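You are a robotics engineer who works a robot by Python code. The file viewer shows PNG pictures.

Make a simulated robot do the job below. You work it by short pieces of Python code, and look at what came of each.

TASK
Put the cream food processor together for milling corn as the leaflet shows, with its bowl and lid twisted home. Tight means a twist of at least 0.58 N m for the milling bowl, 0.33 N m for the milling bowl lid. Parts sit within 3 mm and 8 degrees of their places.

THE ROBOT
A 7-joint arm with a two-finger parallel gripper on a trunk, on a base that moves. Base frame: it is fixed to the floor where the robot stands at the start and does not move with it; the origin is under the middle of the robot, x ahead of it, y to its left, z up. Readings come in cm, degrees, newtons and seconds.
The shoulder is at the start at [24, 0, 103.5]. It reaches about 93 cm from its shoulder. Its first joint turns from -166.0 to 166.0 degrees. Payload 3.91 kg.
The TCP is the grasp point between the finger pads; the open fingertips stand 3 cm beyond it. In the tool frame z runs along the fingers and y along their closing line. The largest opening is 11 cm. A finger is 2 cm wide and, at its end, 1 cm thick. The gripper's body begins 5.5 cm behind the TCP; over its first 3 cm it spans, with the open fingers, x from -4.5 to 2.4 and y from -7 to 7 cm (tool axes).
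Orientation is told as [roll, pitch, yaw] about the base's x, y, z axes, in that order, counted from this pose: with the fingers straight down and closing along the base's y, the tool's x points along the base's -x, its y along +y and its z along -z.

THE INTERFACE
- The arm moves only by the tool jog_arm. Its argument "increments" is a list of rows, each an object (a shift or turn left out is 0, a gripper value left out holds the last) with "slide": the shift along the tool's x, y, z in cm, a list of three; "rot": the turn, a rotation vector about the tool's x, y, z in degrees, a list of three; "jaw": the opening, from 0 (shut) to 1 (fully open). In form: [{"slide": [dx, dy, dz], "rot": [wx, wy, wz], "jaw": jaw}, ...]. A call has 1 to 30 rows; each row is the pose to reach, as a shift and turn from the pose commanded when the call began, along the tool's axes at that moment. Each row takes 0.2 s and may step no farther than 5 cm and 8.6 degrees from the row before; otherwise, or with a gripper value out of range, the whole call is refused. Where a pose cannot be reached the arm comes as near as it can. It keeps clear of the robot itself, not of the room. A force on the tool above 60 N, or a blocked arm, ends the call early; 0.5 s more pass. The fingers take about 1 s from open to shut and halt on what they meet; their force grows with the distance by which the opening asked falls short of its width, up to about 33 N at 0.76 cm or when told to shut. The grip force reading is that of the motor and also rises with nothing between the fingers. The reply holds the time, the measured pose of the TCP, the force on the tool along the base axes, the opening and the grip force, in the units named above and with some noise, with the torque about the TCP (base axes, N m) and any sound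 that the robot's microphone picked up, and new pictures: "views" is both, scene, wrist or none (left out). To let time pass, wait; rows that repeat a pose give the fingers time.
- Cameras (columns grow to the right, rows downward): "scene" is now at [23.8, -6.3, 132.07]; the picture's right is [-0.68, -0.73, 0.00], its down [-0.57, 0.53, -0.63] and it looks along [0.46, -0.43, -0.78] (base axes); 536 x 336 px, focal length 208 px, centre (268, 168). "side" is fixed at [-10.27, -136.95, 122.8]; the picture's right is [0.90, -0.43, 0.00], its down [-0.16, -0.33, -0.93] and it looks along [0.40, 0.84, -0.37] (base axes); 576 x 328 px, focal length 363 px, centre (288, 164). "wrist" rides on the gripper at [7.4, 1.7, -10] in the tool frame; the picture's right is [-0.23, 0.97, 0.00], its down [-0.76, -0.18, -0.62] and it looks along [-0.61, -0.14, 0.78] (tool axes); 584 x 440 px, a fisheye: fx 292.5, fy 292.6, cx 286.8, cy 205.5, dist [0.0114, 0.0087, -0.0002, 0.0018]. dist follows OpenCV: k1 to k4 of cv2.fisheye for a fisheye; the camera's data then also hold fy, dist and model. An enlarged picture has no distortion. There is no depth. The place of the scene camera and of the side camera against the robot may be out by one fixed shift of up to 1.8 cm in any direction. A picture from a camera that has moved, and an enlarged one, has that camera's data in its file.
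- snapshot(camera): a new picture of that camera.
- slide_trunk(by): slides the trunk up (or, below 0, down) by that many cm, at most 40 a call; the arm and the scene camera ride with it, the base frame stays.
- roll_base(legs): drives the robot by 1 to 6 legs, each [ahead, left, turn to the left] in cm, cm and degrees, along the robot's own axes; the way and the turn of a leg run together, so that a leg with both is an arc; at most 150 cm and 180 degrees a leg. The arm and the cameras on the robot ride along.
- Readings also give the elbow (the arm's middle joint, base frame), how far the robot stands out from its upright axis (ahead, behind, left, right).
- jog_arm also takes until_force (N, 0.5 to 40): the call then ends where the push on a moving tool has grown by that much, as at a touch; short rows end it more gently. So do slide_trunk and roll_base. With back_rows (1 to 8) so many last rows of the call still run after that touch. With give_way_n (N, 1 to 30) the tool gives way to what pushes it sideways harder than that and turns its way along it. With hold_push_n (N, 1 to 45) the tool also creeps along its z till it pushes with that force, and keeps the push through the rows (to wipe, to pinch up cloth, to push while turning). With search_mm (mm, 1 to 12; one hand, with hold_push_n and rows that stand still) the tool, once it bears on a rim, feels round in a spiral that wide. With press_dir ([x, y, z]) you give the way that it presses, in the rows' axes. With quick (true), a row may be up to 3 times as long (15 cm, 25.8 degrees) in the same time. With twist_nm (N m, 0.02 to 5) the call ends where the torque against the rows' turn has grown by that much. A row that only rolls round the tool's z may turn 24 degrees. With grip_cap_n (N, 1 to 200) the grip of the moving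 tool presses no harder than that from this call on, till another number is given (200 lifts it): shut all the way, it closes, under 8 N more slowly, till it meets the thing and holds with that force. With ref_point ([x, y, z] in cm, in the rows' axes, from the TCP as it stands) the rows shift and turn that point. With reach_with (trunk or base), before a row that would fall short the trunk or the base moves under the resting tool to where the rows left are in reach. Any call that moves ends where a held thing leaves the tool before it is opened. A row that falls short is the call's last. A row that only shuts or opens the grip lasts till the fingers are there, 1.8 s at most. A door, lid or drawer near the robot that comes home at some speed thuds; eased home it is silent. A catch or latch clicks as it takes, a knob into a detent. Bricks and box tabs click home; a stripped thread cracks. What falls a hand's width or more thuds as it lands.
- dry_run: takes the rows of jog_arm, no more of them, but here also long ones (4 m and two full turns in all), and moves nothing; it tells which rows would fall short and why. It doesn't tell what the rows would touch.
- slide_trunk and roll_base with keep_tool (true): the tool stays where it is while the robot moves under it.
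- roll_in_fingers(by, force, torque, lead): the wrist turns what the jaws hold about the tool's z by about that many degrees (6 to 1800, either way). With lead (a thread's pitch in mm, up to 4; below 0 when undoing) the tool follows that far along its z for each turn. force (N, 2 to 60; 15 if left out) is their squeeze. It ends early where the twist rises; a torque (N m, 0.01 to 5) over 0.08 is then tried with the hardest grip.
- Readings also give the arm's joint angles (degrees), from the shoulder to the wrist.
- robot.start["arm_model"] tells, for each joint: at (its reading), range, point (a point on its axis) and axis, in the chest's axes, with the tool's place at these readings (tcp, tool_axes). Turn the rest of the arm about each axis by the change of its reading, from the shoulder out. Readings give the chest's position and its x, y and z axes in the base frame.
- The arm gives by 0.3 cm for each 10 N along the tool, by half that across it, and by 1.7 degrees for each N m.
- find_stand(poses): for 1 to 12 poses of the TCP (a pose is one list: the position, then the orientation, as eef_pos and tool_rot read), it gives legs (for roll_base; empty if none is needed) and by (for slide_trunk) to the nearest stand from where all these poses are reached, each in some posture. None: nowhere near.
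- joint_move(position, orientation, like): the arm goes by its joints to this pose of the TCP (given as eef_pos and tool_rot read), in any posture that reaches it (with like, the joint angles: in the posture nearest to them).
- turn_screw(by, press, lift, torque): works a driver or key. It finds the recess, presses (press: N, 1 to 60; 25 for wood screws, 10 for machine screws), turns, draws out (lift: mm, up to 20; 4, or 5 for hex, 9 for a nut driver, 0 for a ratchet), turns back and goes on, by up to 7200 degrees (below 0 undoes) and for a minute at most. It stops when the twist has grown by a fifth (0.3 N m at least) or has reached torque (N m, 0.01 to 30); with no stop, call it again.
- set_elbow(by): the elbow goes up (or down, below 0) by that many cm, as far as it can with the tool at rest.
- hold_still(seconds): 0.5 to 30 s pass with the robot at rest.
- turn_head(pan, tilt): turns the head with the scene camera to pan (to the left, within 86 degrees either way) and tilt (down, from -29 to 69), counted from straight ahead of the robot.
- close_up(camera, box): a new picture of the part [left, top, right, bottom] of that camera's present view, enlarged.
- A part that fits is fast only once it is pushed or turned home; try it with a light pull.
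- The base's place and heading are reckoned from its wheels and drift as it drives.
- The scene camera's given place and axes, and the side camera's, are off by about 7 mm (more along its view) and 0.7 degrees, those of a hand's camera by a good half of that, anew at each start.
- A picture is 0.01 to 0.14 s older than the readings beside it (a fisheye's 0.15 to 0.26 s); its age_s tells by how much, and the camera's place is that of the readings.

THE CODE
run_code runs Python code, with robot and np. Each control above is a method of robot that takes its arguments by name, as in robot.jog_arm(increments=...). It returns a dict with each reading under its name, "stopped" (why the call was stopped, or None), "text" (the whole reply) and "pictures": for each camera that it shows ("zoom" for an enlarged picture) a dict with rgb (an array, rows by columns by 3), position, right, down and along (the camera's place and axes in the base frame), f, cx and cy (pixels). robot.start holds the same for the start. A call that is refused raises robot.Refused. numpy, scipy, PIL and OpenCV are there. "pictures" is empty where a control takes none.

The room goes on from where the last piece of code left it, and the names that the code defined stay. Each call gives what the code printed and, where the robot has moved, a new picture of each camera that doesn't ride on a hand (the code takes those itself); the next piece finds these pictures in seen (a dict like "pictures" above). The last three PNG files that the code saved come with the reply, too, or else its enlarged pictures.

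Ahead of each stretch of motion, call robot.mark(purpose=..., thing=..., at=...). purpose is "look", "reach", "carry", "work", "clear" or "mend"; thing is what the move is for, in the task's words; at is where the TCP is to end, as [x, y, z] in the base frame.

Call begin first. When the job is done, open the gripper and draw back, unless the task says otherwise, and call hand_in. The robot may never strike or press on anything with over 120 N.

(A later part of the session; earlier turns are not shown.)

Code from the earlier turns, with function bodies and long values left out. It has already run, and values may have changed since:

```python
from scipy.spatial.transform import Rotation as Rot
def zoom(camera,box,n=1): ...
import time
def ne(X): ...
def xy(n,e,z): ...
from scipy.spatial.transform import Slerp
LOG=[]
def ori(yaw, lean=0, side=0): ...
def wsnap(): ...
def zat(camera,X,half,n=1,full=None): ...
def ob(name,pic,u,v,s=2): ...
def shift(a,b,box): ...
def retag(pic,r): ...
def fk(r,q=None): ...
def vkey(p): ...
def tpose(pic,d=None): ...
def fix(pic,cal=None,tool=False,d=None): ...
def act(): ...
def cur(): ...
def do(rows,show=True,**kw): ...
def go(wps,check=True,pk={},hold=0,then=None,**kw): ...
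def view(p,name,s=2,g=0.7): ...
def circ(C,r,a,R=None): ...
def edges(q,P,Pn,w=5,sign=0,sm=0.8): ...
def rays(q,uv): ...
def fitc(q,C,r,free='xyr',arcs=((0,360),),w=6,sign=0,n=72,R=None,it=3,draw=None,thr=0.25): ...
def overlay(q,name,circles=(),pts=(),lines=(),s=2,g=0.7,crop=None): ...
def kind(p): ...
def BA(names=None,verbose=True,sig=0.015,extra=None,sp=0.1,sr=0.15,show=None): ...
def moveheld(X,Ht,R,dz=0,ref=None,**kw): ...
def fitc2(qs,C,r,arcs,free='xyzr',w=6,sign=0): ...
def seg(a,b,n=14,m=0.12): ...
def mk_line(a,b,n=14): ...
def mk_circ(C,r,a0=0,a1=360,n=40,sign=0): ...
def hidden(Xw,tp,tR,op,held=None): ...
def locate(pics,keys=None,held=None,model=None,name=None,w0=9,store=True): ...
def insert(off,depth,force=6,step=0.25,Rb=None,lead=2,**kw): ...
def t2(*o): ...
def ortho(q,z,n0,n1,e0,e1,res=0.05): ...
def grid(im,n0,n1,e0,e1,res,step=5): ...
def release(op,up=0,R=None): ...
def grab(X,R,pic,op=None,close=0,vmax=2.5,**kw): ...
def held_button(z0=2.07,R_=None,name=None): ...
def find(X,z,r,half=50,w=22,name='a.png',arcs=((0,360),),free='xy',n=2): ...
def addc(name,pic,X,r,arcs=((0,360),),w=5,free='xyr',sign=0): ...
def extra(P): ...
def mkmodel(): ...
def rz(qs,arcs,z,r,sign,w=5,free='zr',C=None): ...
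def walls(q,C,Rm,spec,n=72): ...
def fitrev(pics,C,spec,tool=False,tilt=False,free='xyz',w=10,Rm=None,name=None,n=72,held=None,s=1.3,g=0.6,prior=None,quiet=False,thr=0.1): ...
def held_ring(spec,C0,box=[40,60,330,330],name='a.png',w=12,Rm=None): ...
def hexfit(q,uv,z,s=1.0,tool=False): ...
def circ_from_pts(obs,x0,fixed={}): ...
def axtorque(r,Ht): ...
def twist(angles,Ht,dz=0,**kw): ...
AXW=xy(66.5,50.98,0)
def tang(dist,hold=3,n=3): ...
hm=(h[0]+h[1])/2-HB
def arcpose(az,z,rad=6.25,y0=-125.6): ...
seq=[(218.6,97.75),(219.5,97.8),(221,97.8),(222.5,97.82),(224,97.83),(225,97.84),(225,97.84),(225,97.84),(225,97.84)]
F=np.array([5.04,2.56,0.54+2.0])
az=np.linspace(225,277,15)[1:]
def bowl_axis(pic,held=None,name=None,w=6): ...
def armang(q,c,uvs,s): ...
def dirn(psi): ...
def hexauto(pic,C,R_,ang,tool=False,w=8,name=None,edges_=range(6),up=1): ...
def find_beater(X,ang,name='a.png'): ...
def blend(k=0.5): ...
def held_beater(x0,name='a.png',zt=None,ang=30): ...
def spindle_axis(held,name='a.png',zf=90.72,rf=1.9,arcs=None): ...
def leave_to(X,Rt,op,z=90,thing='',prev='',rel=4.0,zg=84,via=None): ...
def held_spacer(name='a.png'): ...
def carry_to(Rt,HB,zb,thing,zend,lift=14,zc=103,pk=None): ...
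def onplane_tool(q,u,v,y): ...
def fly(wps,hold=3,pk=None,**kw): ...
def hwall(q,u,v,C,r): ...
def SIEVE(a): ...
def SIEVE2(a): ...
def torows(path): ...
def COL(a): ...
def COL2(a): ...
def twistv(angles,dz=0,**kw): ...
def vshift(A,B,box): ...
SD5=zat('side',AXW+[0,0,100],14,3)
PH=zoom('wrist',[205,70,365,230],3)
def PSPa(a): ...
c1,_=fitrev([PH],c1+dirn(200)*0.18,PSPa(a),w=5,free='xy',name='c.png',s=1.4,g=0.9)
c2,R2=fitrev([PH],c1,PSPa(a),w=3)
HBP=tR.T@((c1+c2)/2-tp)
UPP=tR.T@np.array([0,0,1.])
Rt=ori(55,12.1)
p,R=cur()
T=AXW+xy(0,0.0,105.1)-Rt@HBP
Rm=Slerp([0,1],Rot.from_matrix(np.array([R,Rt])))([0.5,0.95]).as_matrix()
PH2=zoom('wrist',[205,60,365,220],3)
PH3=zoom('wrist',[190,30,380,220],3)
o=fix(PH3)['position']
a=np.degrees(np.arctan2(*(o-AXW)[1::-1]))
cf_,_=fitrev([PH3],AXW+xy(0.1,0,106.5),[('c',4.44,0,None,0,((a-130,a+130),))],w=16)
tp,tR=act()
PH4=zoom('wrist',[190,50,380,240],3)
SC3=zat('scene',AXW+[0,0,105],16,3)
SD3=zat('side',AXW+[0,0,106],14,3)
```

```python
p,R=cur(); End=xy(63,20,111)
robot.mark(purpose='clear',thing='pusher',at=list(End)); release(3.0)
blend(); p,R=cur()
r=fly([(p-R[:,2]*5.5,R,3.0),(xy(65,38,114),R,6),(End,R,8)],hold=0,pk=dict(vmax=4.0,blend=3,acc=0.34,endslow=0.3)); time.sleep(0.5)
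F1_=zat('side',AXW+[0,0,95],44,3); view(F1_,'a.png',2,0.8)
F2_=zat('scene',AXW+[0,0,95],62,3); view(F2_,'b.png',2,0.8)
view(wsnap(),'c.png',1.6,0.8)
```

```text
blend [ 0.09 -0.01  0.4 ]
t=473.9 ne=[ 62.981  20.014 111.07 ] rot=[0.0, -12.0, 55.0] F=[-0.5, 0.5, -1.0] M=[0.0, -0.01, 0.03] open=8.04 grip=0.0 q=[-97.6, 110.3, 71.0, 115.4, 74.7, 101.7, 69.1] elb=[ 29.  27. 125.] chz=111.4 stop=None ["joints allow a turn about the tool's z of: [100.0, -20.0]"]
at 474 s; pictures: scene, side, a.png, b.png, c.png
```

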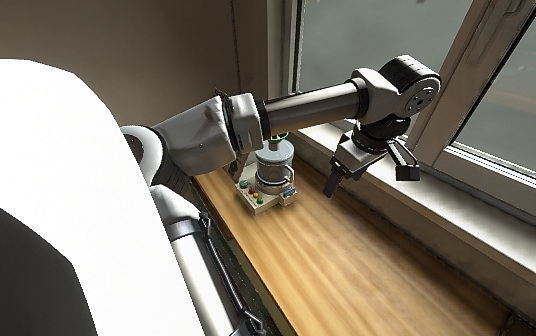

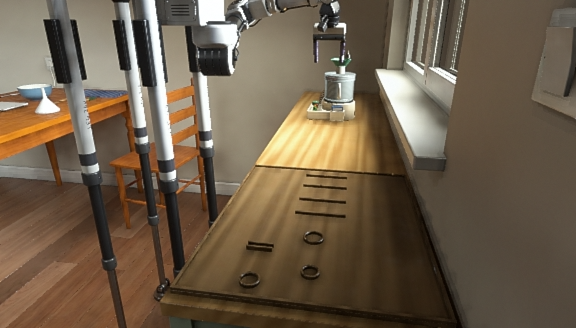

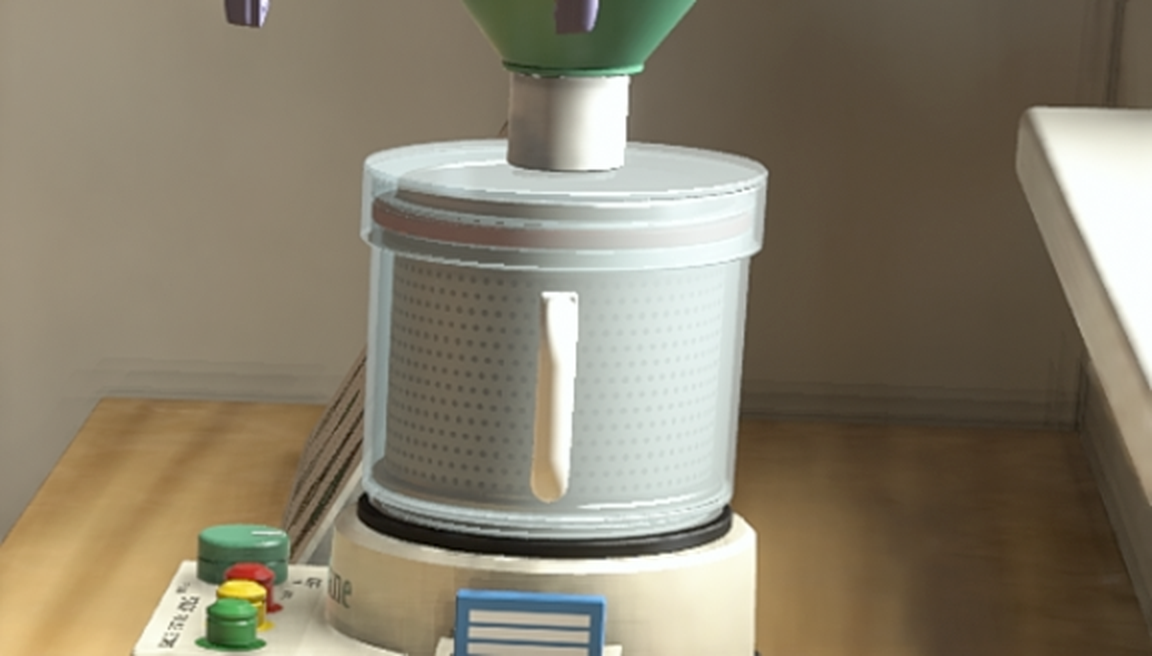

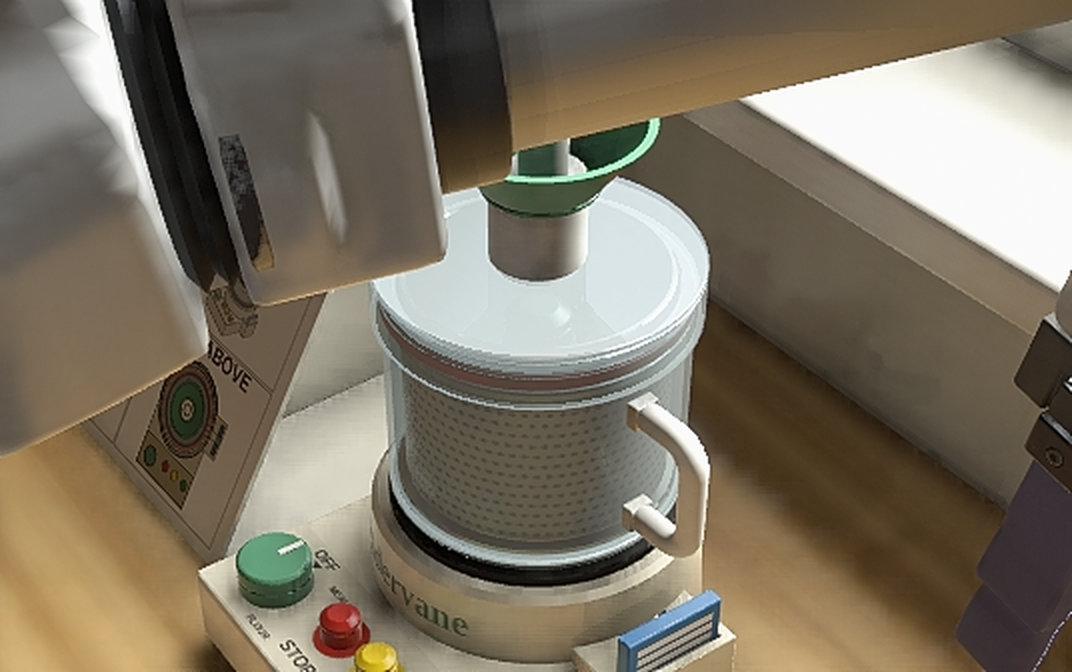

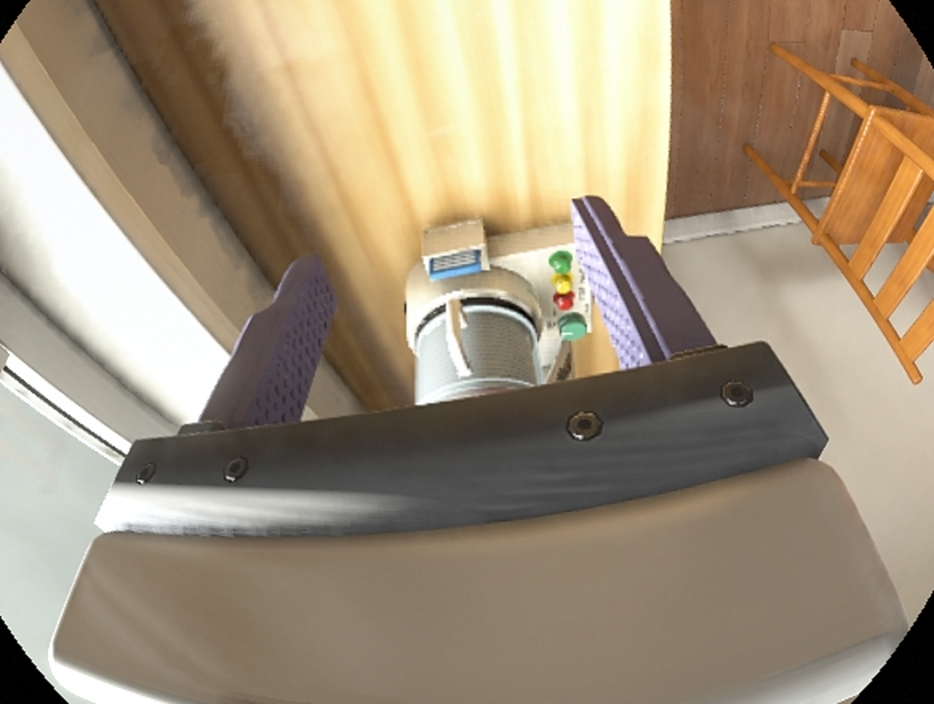

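```python
SD6=zat('side',AXW+[0,0,100],14,3); print('lid shift since tight',vshift(SD5,SD6,(420,105,535,150)),'handle',vshift(SD5,SD6,(235,290,300,312)))
view(zat('side',AXW+[0,0,105],16,3),'a.png',1.8,0.8)
view(zat('scene',AXW+xy(-6,-3,85),30,3),'b.png',1.8,0.8)
print(Ht if 'Ht' in globals() else None, hm, seq)
for l in LOG:
    if 186<l['time']<196: print(l['time'],l['eef_pos'],l['tool_rot'],l['ft_force'],l['moment'],l['stopped'])
print([ (l['time'],[x for x in l['text'].split('\n') if 'heard' in x]) for l in LOG if 'heard' in l['text']])
```

```text
lid shift since tight (np.float64(-0.0014081827843386823), np.float64(0.0007887190279875012)) handle (np.float64(-0.001909084494601297), np.float64(0.0005385724220486636))
None [ 6.956 -0.084 -3.17 ] [(218.6, 97.75), (219.5, 97.8), (221, 97.8), (222.5, 97.82), (224, 97.83), (225, 97.84), (225, 97.84), (225, 97.84), (225, 97.84)]
187.1 [77.79, 1.78, 99.22] [0.2, 0.1, 107.0] [0.0, 0.1, -2.3] [0.04, 0.16, -0.03] None
188.7 [77.72, 1.71, 98.03] [0.0, 0.0, 107.1] [-4.2, -1.3, 3.0] [-0.01, 0.05, 0.04] None
193.8 [78.69, 7.15, 97.72] [0.0, 0.0, 52.7] [-4.0, -1.3, -0.5] [0.11, -0.08, 0.17] stopped in row 23: the force on the tool changed by as much as was asked; the commanded pose now lies on the row's line, as far along as the tool got
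194.9 [78.69, 7.14, 97.74] [0.0, 0.0, 52.5] [0.0, -0.1, 0.3] [0.01, 0.0, -0.01] None
[(28.1, ['heard: snap']), (44.2, ['heard: snap']), (62.4, ['heard: snap']), (83.0, ['heard: snap']), (147.6, ['heard: snap']), (325.7, ['heard: snap'])]
at 474 s; pictures: a.png, b.png
```

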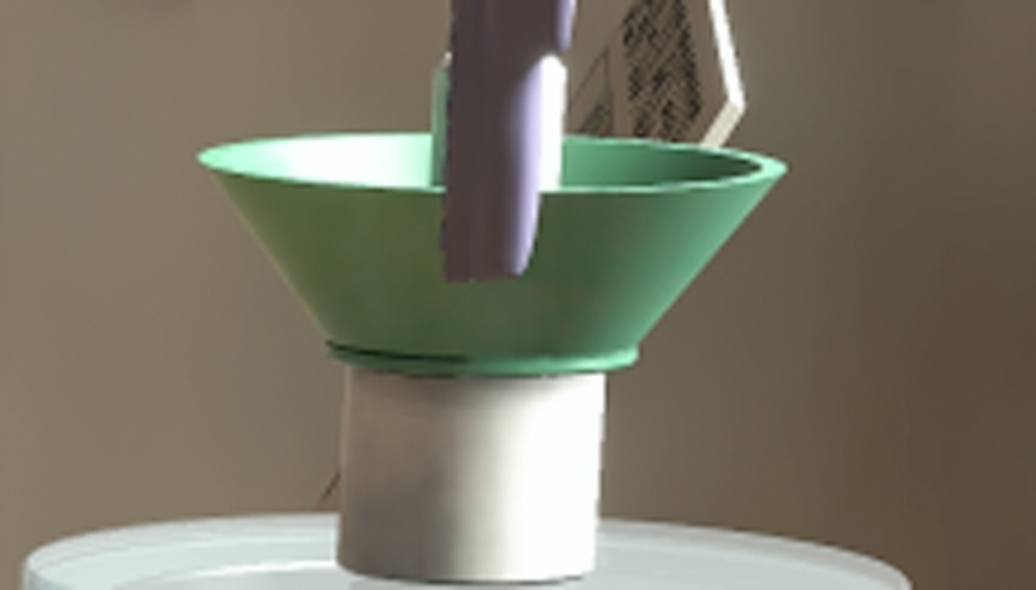

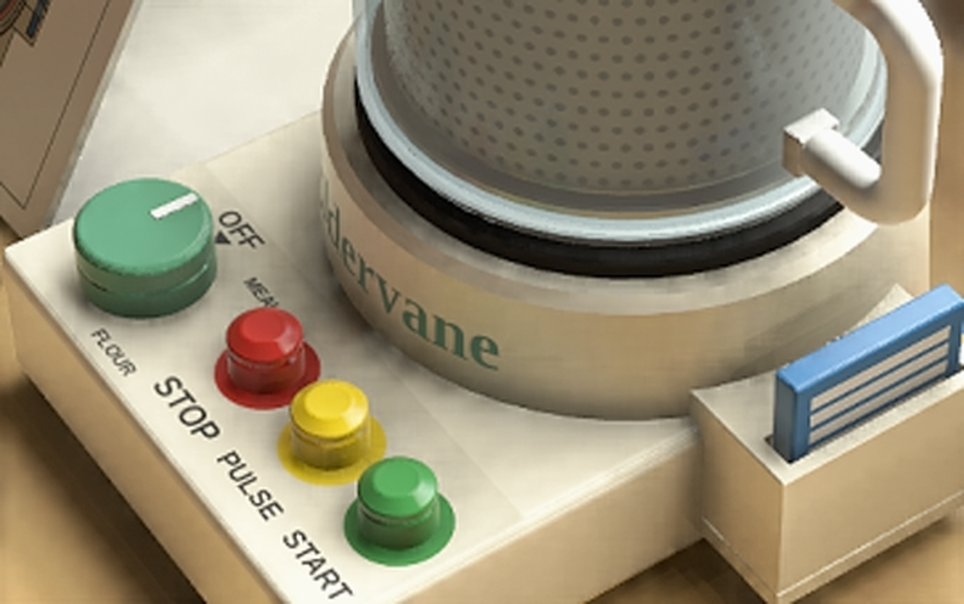

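```python
print('bowl twist-related names still defined:',F, az)
l=[x for x in LOG if abs(x['time']-193.8)<0.05][0]; print(l['text'])
def axis_torque(l):
    p=np.array(l['eef_pos']); rr=(p-AXW)/100; Fv=np.array(l['ft_force']); return l['moment'][2]+rr[0]*Fv[1]-rr[1]*Fv[0], np.hypot(*rr[:2])
for x in LOG:
    if x['time'] in (173.9,175.2,176.5,188.7,193.8): print(x['time'],axis_torque(x))
import linecache
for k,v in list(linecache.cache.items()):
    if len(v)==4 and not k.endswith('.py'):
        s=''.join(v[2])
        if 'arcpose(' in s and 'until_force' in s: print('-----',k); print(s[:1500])
```

```text
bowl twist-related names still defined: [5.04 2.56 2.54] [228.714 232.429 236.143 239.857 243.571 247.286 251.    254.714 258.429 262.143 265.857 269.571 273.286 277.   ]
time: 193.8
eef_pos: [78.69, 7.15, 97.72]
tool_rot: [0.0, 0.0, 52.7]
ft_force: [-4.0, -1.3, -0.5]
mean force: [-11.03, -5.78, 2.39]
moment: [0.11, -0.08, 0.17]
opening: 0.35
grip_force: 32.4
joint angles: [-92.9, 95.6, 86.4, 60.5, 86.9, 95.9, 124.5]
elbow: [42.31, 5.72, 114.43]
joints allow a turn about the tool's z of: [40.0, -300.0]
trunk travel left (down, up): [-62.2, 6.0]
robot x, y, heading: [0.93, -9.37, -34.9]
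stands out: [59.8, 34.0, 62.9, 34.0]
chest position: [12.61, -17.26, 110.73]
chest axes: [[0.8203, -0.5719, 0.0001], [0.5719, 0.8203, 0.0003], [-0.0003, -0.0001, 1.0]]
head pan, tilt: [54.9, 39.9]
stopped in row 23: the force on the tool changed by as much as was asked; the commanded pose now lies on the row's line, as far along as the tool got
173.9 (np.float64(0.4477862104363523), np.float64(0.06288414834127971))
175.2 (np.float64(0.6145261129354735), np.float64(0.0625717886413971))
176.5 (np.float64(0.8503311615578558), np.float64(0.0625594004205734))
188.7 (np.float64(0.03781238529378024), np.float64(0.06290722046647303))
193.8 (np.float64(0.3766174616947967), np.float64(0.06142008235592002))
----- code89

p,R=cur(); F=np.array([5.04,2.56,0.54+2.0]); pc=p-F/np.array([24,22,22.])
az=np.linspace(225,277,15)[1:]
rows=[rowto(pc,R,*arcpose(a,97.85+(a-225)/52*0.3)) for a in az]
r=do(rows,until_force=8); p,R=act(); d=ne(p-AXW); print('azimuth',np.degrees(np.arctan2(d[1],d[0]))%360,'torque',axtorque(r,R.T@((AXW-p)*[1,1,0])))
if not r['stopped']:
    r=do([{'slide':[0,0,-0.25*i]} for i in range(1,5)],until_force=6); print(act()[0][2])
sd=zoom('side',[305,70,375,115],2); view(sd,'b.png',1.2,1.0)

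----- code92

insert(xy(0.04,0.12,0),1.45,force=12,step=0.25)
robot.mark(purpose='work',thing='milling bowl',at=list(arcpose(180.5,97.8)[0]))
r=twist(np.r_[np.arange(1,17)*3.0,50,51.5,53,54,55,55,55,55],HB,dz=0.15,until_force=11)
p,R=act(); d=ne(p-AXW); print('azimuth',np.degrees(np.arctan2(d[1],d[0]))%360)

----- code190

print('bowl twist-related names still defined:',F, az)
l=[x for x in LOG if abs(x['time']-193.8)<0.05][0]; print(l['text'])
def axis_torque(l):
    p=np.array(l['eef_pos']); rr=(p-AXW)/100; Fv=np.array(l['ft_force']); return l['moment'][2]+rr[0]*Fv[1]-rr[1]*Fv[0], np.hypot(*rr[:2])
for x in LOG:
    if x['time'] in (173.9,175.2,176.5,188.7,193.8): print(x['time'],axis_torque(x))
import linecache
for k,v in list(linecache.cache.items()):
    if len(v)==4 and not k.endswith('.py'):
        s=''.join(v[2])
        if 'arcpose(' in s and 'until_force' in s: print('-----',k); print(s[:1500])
at 474 s; pictures: none, as the robot has not moved
```

Request:
hand_in()

```text
Handed in.
```

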